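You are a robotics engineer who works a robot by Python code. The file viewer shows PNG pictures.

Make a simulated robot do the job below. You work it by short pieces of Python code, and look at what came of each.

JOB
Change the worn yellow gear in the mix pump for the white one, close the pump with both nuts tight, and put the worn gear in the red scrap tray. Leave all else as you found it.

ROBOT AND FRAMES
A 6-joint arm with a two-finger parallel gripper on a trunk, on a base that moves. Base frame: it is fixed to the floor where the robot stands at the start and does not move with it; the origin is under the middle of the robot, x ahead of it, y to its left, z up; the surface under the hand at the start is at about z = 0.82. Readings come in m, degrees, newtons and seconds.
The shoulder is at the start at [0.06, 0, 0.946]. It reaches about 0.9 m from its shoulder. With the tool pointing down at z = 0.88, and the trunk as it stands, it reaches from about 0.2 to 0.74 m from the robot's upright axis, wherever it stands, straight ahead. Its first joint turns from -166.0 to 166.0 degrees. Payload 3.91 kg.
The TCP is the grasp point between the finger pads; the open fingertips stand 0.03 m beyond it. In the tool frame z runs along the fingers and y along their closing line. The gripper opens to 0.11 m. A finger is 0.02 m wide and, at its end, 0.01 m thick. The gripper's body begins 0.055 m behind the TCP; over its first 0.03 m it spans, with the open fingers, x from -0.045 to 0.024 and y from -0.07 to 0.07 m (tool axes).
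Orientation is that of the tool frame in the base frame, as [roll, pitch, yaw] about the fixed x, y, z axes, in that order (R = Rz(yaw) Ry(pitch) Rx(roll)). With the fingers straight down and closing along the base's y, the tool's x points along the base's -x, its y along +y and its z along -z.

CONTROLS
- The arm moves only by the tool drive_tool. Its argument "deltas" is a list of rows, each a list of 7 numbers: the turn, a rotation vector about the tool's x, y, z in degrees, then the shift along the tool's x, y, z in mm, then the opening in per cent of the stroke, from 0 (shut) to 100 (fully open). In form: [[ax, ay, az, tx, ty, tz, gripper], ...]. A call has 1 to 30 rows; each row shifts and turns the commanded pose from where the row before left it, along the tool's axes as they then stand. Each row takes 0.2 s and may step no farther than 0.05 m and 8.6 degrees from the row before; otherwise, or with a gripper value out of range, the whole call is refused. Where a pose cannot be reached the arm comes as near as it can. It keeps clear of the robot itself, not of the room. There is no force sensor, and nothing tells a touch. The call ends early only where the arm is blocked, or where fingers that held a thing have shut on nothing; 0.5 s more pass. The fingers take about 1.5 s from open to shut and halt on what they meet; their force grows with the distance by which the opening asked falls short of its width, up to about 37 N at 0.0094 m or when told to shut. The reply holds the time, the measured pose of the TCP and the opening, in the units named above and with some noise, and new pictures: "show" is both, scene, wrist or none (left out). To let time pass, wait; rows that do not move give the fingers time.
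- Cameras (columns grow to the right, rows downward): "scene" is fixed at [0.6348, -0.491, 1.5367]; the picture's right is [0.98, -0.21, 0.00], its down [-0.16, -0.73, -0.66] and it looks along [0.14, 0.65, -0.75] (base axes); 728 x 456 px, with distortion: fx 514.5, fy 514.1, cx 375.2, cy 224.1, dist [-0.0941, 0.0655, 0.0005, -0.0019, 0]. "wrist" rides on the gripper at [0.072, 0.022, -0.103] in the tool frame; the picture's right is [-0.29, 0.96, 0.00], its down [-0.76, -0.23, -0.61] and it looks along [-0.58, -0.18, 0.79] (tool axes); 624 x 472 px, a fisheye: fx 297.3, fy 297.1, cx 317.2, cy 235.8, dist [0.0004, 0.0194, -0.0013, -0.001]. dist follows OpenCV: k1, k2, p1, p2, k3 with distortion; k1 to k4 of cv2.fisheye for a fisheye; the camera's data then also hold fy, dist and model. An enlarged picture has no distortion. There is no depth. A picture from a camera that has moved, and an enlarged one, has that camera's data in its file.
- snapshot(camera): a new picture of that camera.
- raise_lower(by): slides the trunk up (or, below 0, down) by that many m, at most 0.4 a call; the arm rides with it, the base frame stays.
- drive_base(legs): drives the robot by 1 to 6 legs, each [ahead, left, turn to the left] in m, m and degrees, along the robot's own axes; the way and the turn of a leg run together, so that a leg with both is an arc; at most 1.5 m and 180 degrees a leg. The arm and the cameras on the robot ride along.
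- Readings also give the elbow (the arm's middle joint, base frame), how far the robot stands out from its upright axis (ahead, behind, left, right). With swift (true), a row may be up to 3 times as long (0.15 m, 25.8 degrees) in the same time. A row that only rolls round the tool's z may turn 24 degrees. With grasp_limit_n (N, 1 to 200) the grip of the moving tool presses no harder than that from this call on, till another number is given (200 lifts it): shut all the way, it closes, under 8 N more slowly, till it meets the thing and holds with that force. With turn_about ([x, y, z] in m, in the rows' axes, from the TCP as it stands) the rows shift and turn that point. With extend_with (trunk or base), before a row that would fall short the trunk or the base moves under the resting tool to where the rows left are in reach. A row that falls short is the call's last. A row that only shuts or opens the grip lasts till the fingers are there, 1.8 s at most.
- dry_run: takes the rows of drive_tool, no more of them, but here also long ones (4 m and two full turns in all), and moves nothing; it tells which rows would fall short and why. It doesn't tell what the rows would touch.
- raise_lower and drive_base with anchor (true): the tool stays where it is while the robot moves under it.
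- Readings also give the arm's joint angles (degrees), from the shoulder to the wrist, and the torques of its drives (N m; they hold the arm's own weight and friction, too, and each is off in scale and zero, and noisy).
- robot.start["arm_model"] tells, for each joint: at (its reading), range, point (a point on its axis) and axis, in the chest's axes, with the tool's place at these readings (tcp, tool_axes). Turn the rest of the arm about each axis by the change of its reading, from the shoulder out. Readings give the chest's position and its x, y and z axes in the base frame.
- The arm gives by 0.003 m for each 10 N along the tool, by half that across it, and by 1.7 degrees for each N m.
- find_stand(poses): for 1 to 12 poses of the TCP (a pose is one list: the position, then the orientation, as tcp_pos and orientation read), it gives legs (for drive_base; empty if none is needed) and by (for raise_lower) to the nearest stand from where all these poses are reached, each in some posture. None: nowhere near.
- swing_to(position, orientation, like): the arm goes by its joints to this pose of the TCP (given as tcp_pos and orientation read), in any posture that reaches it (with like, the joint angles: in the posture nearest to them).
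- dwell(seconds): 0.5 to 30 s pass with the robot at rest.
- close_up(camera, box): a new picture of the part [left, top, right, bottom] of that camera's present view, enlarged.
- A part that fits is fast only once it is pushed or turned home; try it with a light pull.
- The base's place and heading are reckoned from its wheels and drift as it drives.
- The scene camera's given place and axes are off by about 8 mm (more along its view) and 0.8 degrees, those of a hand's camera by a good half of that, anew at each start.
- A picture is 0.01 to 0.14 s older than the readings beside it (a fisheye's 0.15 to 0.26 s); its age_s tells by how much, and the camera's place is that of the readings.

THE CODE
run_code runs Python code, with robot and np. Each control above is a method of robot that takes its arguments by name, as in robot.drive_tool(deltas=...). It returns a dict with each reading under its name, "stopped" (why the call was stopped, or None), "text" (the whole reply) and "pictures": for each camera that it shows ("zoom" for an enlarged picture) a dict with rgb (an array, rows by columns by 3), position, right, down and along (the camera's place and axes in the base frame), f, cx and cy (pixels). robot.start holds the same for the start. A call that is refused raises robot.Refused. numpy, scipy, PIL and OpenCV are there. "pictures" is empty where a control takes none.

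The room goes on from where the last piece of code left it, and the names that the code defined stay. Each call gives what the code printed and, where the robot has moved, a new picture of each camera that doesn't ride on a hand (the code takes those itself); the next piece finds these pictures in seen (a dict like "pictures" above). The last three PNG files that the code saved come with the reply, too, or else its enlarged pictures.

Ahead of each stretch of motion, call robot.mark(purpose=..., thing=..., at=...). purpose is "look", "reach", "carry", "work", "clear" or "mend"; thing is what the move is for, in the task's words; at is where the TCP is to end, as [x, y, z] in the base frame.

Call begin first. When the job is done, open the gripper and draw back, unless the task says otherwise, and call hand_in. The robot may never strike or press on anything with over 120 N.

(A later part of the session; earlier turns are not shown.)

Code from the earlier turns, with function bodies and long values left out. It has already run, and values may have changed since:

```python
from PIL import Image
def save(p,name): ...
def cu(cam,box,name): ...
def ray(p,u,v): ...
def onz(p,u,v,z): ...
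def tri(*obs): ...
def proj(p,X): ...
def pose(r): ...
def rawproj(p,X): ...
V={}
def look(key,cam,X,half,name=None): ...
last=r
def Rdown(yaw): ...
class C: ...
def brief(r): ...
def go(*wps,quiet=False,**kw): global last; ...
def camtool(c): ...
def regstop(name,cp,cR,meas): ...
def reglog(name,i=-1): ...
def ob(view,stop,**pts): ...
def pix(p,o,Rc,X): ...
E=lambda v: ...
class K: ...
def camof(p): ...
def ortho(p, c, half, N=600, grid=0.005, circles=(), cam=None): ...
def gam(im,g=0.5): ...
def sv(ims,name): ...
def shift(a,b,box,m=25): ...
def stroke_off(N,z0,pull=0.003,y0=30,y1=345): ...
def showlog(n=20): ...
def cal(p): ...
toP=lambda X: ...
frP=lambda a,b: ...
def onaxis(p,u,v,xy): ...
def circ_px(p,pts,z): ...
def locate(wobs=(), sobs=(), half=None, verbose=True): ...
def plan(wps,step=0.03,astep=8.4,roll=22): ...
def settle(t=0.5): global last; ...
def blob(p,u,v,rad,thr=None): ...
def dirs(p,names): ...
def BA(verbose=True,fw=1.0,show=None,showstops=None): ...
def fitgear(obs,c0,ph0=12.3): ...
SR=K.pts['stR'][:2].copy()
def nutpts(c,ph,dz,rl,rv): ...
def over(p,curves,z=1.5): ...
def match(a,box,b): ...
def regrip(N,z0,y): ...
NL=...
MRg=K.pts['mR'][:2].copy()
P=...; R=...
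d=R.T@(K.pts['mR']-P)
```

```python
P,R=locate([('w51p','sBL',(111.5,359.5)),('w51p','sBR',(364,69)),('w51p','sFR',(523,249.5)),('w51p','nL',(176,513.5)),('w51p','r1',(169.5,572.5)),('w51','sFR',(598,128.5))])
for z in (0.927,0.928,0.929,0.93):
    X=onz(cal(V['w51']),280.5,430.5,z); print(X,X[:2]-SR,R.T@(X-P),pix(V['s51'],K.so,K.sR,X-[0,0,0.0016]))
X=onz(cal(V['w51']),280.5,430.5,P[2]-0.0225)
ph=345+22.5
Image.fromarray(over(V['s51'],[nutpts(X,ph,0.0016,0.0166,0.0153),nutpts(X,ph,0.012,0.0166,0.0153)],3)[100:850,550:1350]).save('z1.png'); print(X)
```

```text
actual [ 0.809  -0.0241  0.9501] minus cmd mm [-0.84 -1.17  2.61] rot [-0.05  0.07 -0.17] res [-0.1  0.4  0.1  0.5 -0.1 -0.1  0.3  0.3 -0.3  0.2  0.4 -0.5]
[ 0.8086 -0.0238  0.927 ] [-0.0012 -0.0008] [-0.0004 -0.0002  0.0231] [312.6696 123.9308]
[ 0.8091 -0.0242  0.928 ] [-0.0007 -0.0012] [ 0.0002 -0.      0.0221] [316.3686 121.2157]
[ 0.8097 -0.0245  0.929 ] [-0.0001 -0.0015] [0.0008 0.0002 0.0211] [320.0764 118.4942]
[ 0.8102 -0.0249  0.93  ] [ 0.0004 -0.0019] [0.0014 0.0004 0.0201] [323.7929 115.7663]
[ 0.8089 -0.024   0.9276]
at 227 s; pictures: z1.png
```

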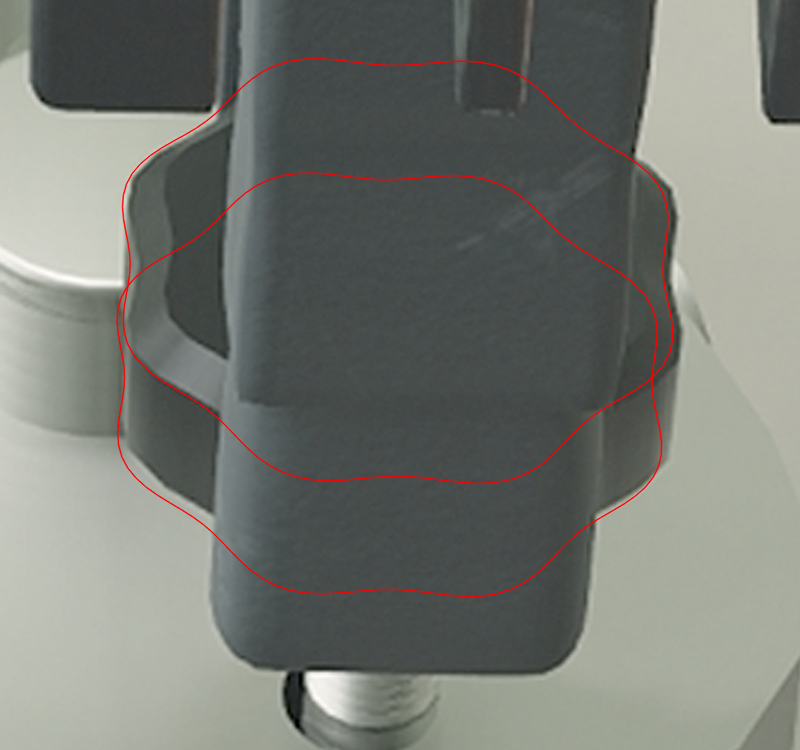

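```python
C.p=P.copy(); NR=np.array([0.8095,-0.0230])
go(dict(p=[*NR,0.9465],n=2),dict(p=[*NR,0.9388],step=0.0022))
tq=last['joint torques']; print(tq[1]+tq[3])
if tq[1]+tq[3]<-26.5:
    go(dict(p=[*NR,0.9303],step=0.003),dict(n=1))
look('w52','wrist',[*NR,0.905],0.03,'z2.png')
look('s52','scene',[0.805,-0.01,0.90],0.04,'z3.png')
s=shift(V['s6'],V['s52'],(260,215,298,300),m=45); print(s,1.07-s[1]/3.64)
showlog(2)
```

```text
t 228.3 tcp [0.8108, -0.0238, 0.9385] ori [-180.0, 0.2, -15.3] w 0.0288 j7 -167.7 tq [1.78, -18.83, -0.34, -10.98, -0.37, -0.27, -0.04] | cmd [ 0.8095 -0.023   0.9388] 345.0 stopped None
-29.81
t 229.2 tcp [0.8091, -0.0227, 0.9322] ori [-179.9, 0.3, -15.2] w 0.0288 j7 -167.6 tq [0.87, -16.72, -0.64, -9.7, -0.63, -0.62, -0.1] | cmd [ 0.8095 -0.023   0.9303] 345.0 stopped None
(np.float64(0.015324627049267292), np.float64(-15.063578449189663), np.float32(0.9825939)) 5.208345727799358
228.3 [ 0.8095 -0.023   0.9388] 345.0 0 [ 1.3 -0.8 -0.3] [-0.   0.4 -2.5] [1.78, -18.83, -0.34, -10.98, -0.37, -0.27, -0.04] [2.8, 32.0, 0.0, 75.0, 0.2, 73.2, -167.7] [0.2706, -0.0002, 0.9453]
229.2 [ 0.8095 -0.023   0.9303] 345.0 0 [-0.4  0.3  1.9] [-0.5  1.2  1. ] [0.87, -16.72, -0.64, -9.7, -0.63, -0.62, -0.1] [2.8, 32.4, 0.0, 75.5, 0.2, 72.3, -167.6] [0.2703, -0.0002, 0.9454]
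at 229 s; pictures: scene, z2.png, z3.png
```

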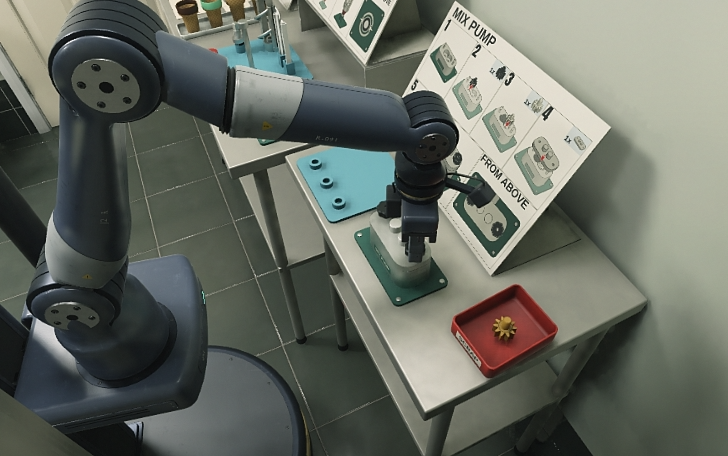

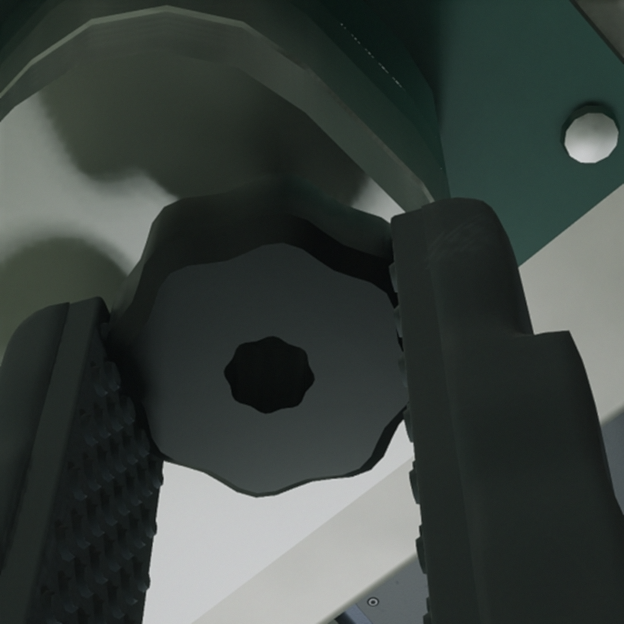

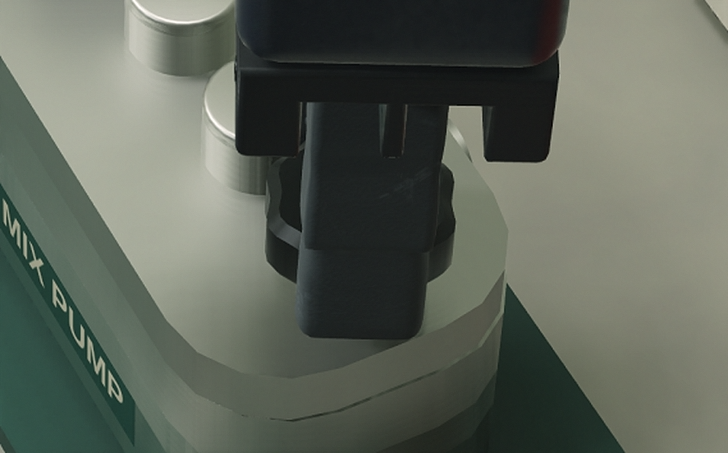

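```python
robot.mark(purpose="work",thing="right pump nut (screw on)",at=[*NR,0.9288])
h=5.2; z0=0.9305
for i in range(4):
    go(dict(p=[*C.p[:2],z0-0.0011],yaw=30,astep=22.6 if i else 21),quiet=True)
    NR=np.array([0.8094,-0.0229]); z0=0.9297
    regrip(NR,z0,345)
    cur=look('sx','scene',[0.805,-0.01,0.90],0.04,'z3.png')
    s=shift(V['s6'],cur,(260,215,298,300),m=45); h2=1.07-s[1]/3.64; fs=shift(V['s6'],cur,(296,262,430,350)); print(s,'above tight',h2, 'finger',fs)
    if abs(h-h2-1.1)>0.35 or fs[1]>3: break
    h=h2
look('wx','wrist',[*NR,0.905],0.03,'z2.png')
showlog(3)
```

```text
t 237.4 tcp [0.8103, -0.0233, 0.9287] ori [179.9, 0.0, -14.6] w 0.0288 j7 -167.9 tq [1.41, -19.69, 0.27, -11.73, 0.09, -0.13, -0.13] | cmd [ 0.8094 -0.0229  0.9297] 345.0 stopped None
(np.float64(0.1948876678943634), np.float64(-10.977194683626294), np.float32(0.9922432)) above tight 4.085712825172059 finger (np.float64(5.781513750553131), np.float64(2.1730582863092422), np.float32(0.9458757))
t 245.7 tcp [0.8106, -0.0232, 0.9284] ori [-179.9, 0.1, -14.9] w 0.0288 j7 -167.9 tq [1.59, -20.17, -0.8, -10.1, -0.45, 0.54, -0.23] | cmd [ 0.8094 -0.0229  0.9297] 345.0 stopped None
(np.float64(-0.09164026379585266), np.float64(-6.828869968652725), np.float32(0.9957218)) above tight 2.946063178201298 finger (np.float64(3.355781316757202), np.float64(3.6922119855880737), np.float32(0.94884336))
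237.4 [ 0.8094 -0.0229  0.9297] 345.0 0 [ 0.9 -0.4 -1. ] [ 1.2  1.3 -2.3] [1.41, -19.69, 0.27, -11.73, 0.09, -0.13, -0.13] [2.6, 32.5, 0.0, 75.9, -0.1, 71.5, -167.9] [0.2706, -0.0004, 0.9452]
240.8 [ 0.8094 -0.0229  0.9286] 30.0 0 [ 1.1  0.  -0.5] [-0.1 -0.1 -1.5] [1.26, -19.29, -0.45, -10.69, -0.38, -0.67, -0.01] [2.8, 32.6, 0.0, 75.9, 0.4, 71.5, 147.0] [0.2705, -0.0003, 0.9453]
245.7 [ 0.8094 -0.0229  0.9297] 345.0 0 [ 1.2 -0.3 -1.3] [ 1.8  0.9 -1.6] [1.59, -20.17, -0.8, -10.1, -0.45, 0.54, -0.23] [2.8, 32.5, 0.0, 76.0, 0.1, 71.5, -167.9] [0.2709, -0.0002, 0.9452]
at 246 s; pictures: scene, z3.png, z2.png
```

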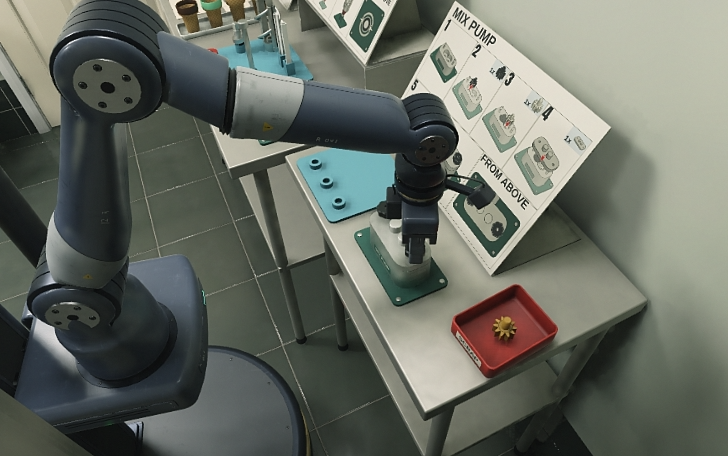

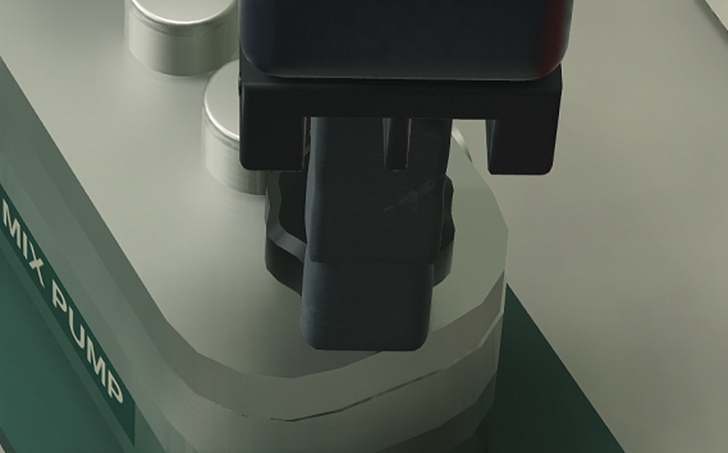

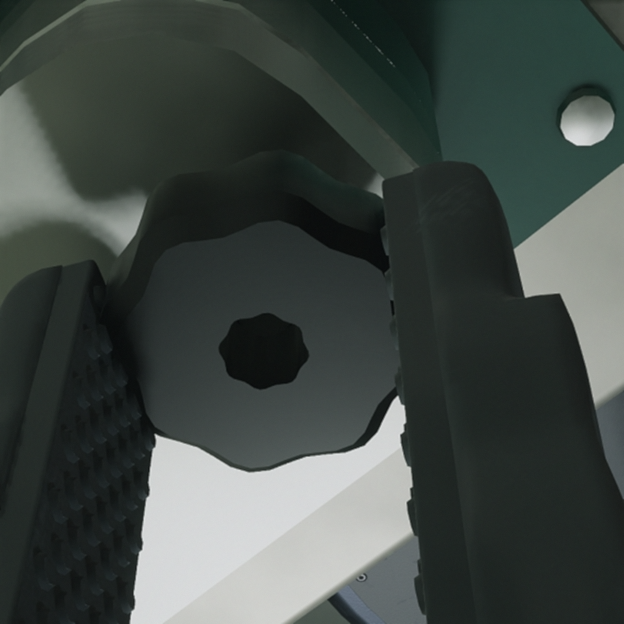

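```python
for i,ye in enumerate((75,30)):
    go(dict(p=[*C.p[:2],z0-(0.0007 if i==0 else 0.0011)],yaw=ye,astep=22.6),quiet=True)
    NR=np.array([0.8089,-0.0229]); z0=0.9311
    regrip(NR,z0,345)
    cur=look('sx','scene',[0.805,-0.01,0.90],0.04,'z3.png')
    s=shift(V['s6'],cur,(260,215,298,300),m=45); h2=1.07-s[1]/3.64; fs=shift(V['s6'],cur,(296,262,430,350)); print(s,'above tight',h2, 'finger',fs)
    if fs[1]>2: break
look('wx','wrist',[*NR,0.905],0.03,'z2.png')
showlog(3)
```

```text
t 252.8 tcp [0.809, -0.0234, 0.9306] ori [179.9, 0.2, -14.9] w 0.0288 j7 -167.8 tq [1.76, -20.22, -0.72, -12.14, -0.47, -0.2, -0.12] | cmd [ 0.8089 -0.0229  0.9311] 345.0 stopped None
(np.float64(0.09358171373605728), np.float64(-3.2697850167751312), np.float32(0.9958186)) above tight 1.968292587026135 finger (np.float64(0.8113451600074768), np.float64(-3.9230762645602226), np.float32(0.9871177))
t 261.0 tcp [0.8106, -0.0241, 0.9302] ori [179.9, 0.1, -14.7] w 0.0288 j7 -168.0 tq [0.51, -20.87, -0.69, -9.79, -0.34, 0.52, -0.18] | cmd [ 0.8089 -0.0229  0.9311] 345.0 stopped None
(np.float64(-0.09802074730396271), np.float64(0.8234487175941467), np.float32(0.994792)) above tight 0.8437778248367729 finger (np.float64(5.5735600888729095), np.float64(-2.361378312110901), np.float32(0.96659946))
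252.8 [ 0.8089 -0.0229  0.9311] 345.0 0 [ 0.1 -0.5 -0.5] [ 1.1  1.1 -1.2] [1.76, -20.22, -0.72, -12.14, -0.47, -0.2, -0.12] [2.6, 32.4, 0.0, 75.7, -0.1, 72.0, -167.8] [0.2706, -0.0002, 0.9452]
256.1 [ 0.8089 -0.0229  0.93  ] 30.0 0 [ 1.3 -0.9  0.9] [-0.1  0.1 -2.1] [1.45, -19.12, -0.98, -9.01, -0.5, 0.67, 0.03] [2.7, 32.3, 0.0, 76.0, 0.1, 71.5, 147.3] [0.2708, -0.0002, 0.9453]
261.0 [ 0.8089 -0.0229  0.9311] 345.0 0 [ 1.7 -1.2 -0.9] [ 1.1  1.2 -1.4] [0.51, -20.87, -0.69, -9.79, -0.34, 0.52, -0.18] [2.7, 32.5, 0.0, 75.6, 0.0, 72.0, -168.0] [0.2709, -0.0003, 0.9452]
at 261 s; pictures: scene, z3.png, z2.png
```

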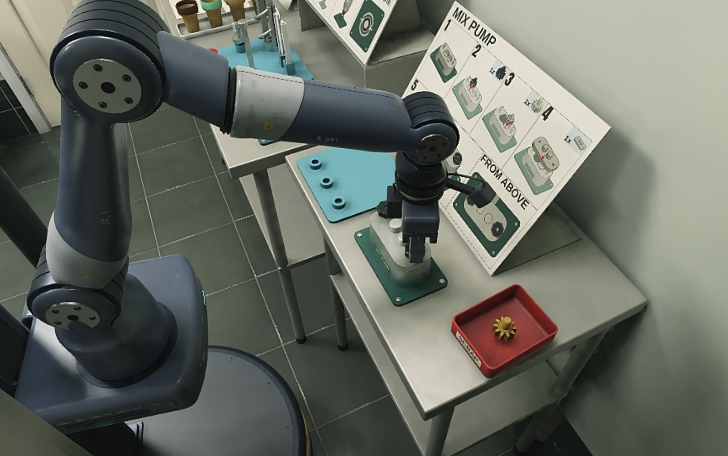

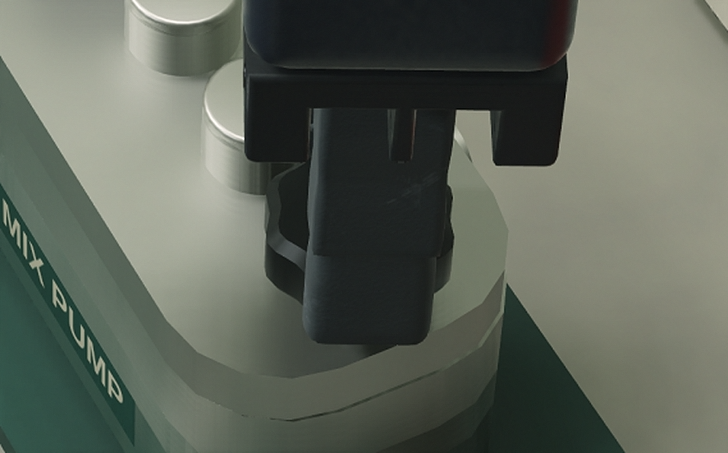

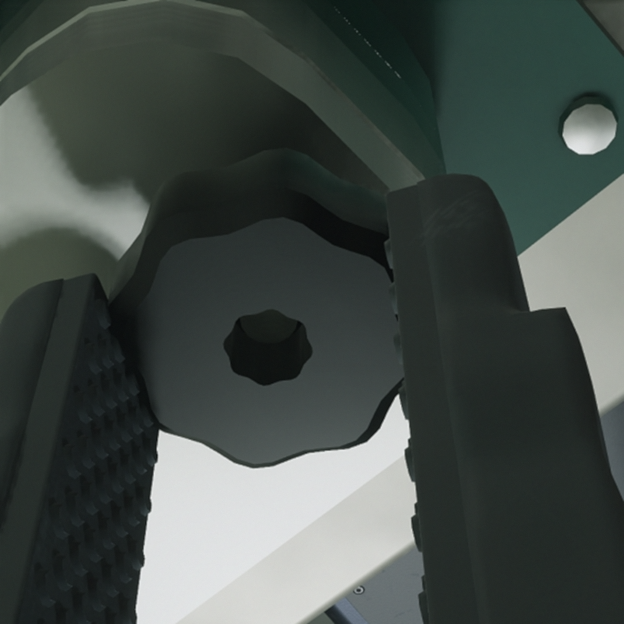

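```python
go(dict(p=[*NR,0.9303],yaw=120,astep=20.5),dict(yaw=102,astep=6))
for i in range(6):
    go(dict(yaw=C.yaw-(8 if last['joint torques'][6]<0.35 else 5),astep=4))
    if last['joint torques'][6]>0.52 or last['grip_width']>0.0296: break
cur=look('sx','scene',[0.805,-0.01,0.90],0.04,'z3.png')
look('wx','wrist',[*NR,0.905],0.03,'z2.png')
```

```text
t 264.2 tcp [0.8096, -0.0218, 0.929] ori [-179.8, -0.1, 102.6] w 0.0288 j7 74.7 tq [1.86, -19.91, -0.43, -12.14, -0.17, -0.3, 0.26] | cmd [ 0.8089 -0.0229  0.9303] 102.0 stopped None
t 265.0 tcp [0.8096, -0.022, 0.929] ori [180.0, 0.1, 95.1] w 0.0288 j7 82.3 tq [2.06, -20.91, -0.81, -10.32, 0.0, 0.0, 0.48] | cmd [ 0.8089 -0.0229  0.9303] 94.0 stopped None
t 265.7 tcp [0.8097, -0.0221, 0.929] ori [-179.9, -0.1, 90.4] w 0.0292 j7 87.0 tq [2.82, -20.13, -0.85, -12.72, -0.09, -0.29, 0.6] | cmd [ 0.8089 -0.0229  0.9303] 89.0 stopped None
at 266 s; pictures: scene, z3.png, z2.png
```

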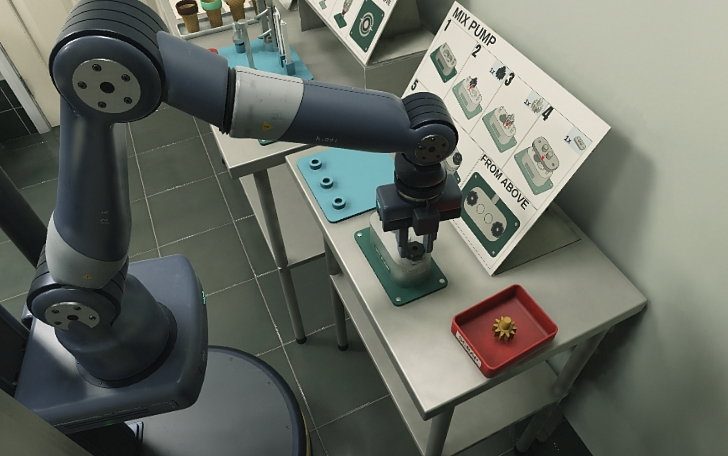

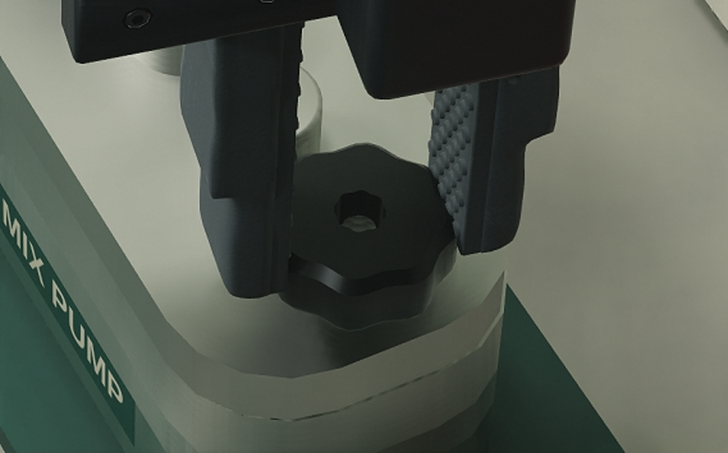

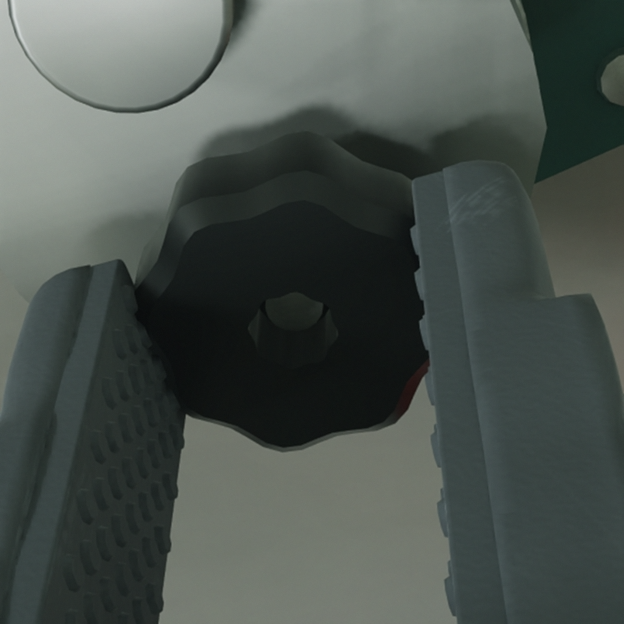

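```python
robot.mark(purpose="clear",thing="right pump nut",at=[0.66,-0.03,1.05])
go(dict(g=45,n=3),dict(p=[*NR,0.965],step=0.018),dict(p=[0.77,-0.025,1.02],g=100,step=0.034),dict(p=[0.66,-0.03,1.05],step=0.03),dict(n=1))
look('f_p','scene',[0.79,0.03,0.87],0.09,'z1.png')
look('f_t','scene',[0.912,-0.153,0.85],0.07,'z2.png')
look('f_r','scene',[0.805,-0.01,0.90],0.04); look('f_l','scene',[0.79,0.065,0.91],0.045)
Image.fromarray(np.vstack([np.hstack([V['s4']['rgb'],V['f_r']['rgb']]),np.hstack([V['s50p']['rgb'],V['f_l']['rgb']])]).astype(np.uint8)).save('z3.png')
```

```text
t 269.1 tcp [0.6611, -0.0308, 1.0494] ori [179.9, 0.0, 89.1] w 0.1097 j7 85.4 tq [1.07, -8.76, -0.36, -10.59, -0.11, 0.25, -0.08] | cmd [ 0.66 -0.03  1.05] 89.0 stopped None
at 269 s; pictures: scene, z1.png, z2.png, z3.png
```

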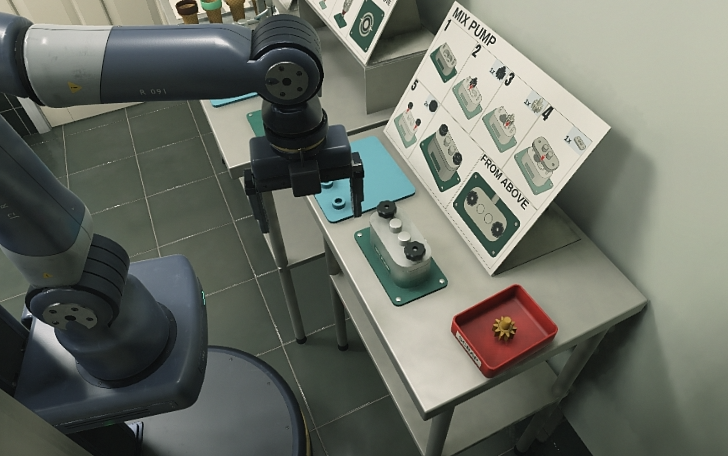

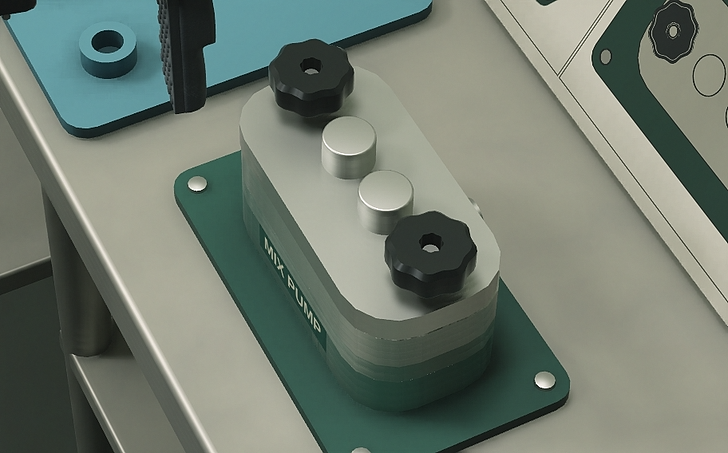

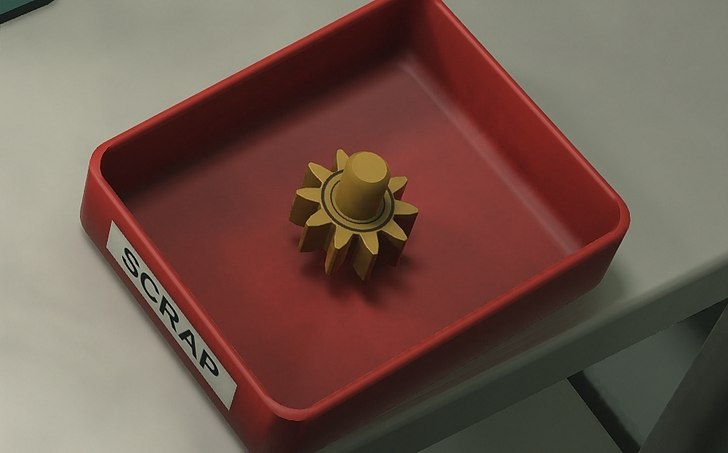

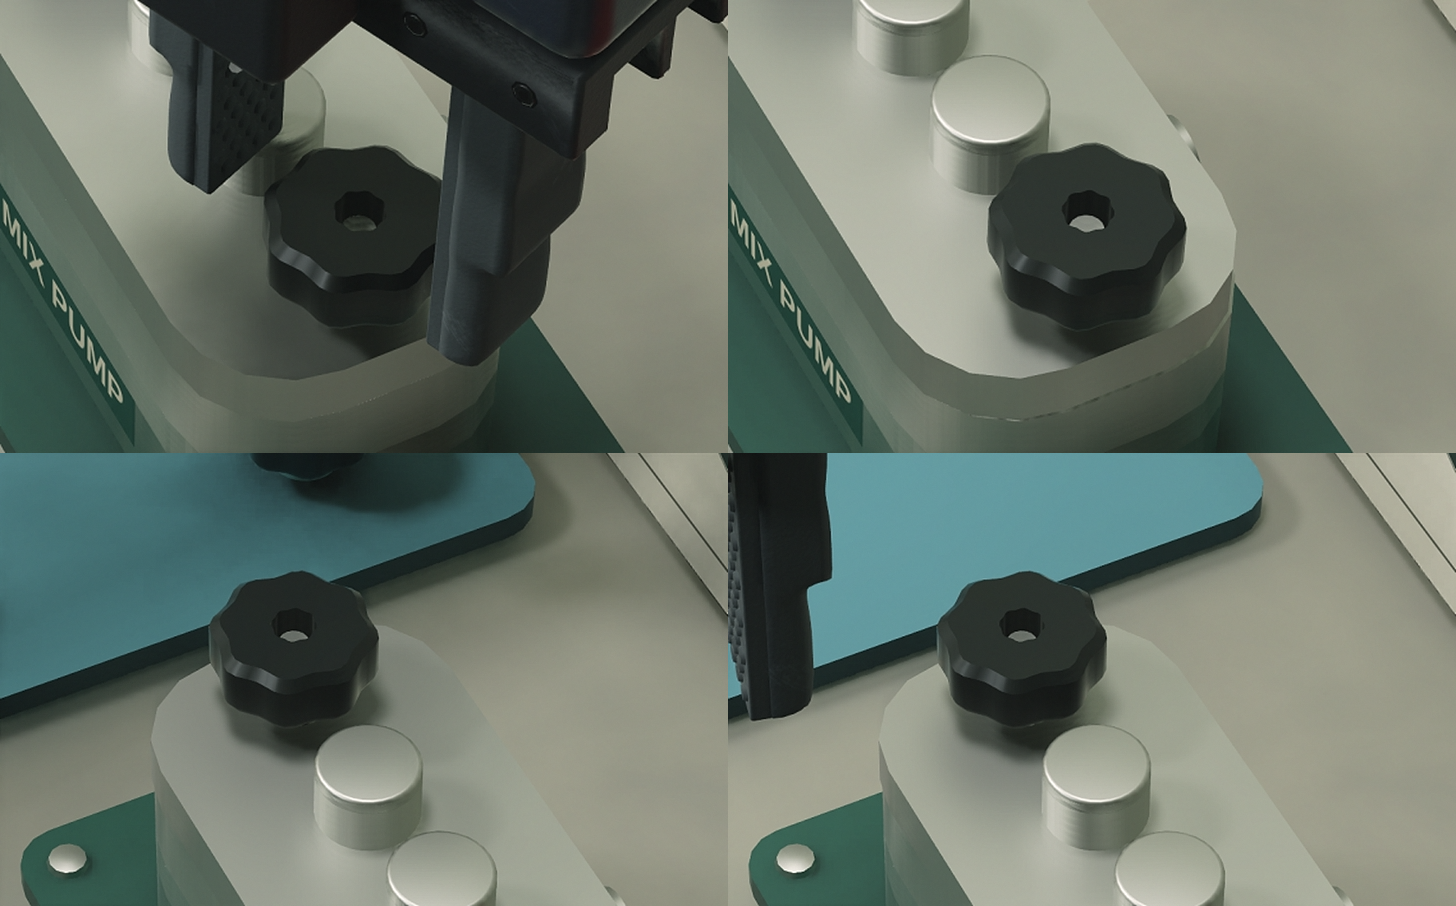

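Request:
hand_in()

```text
Handed in.
```

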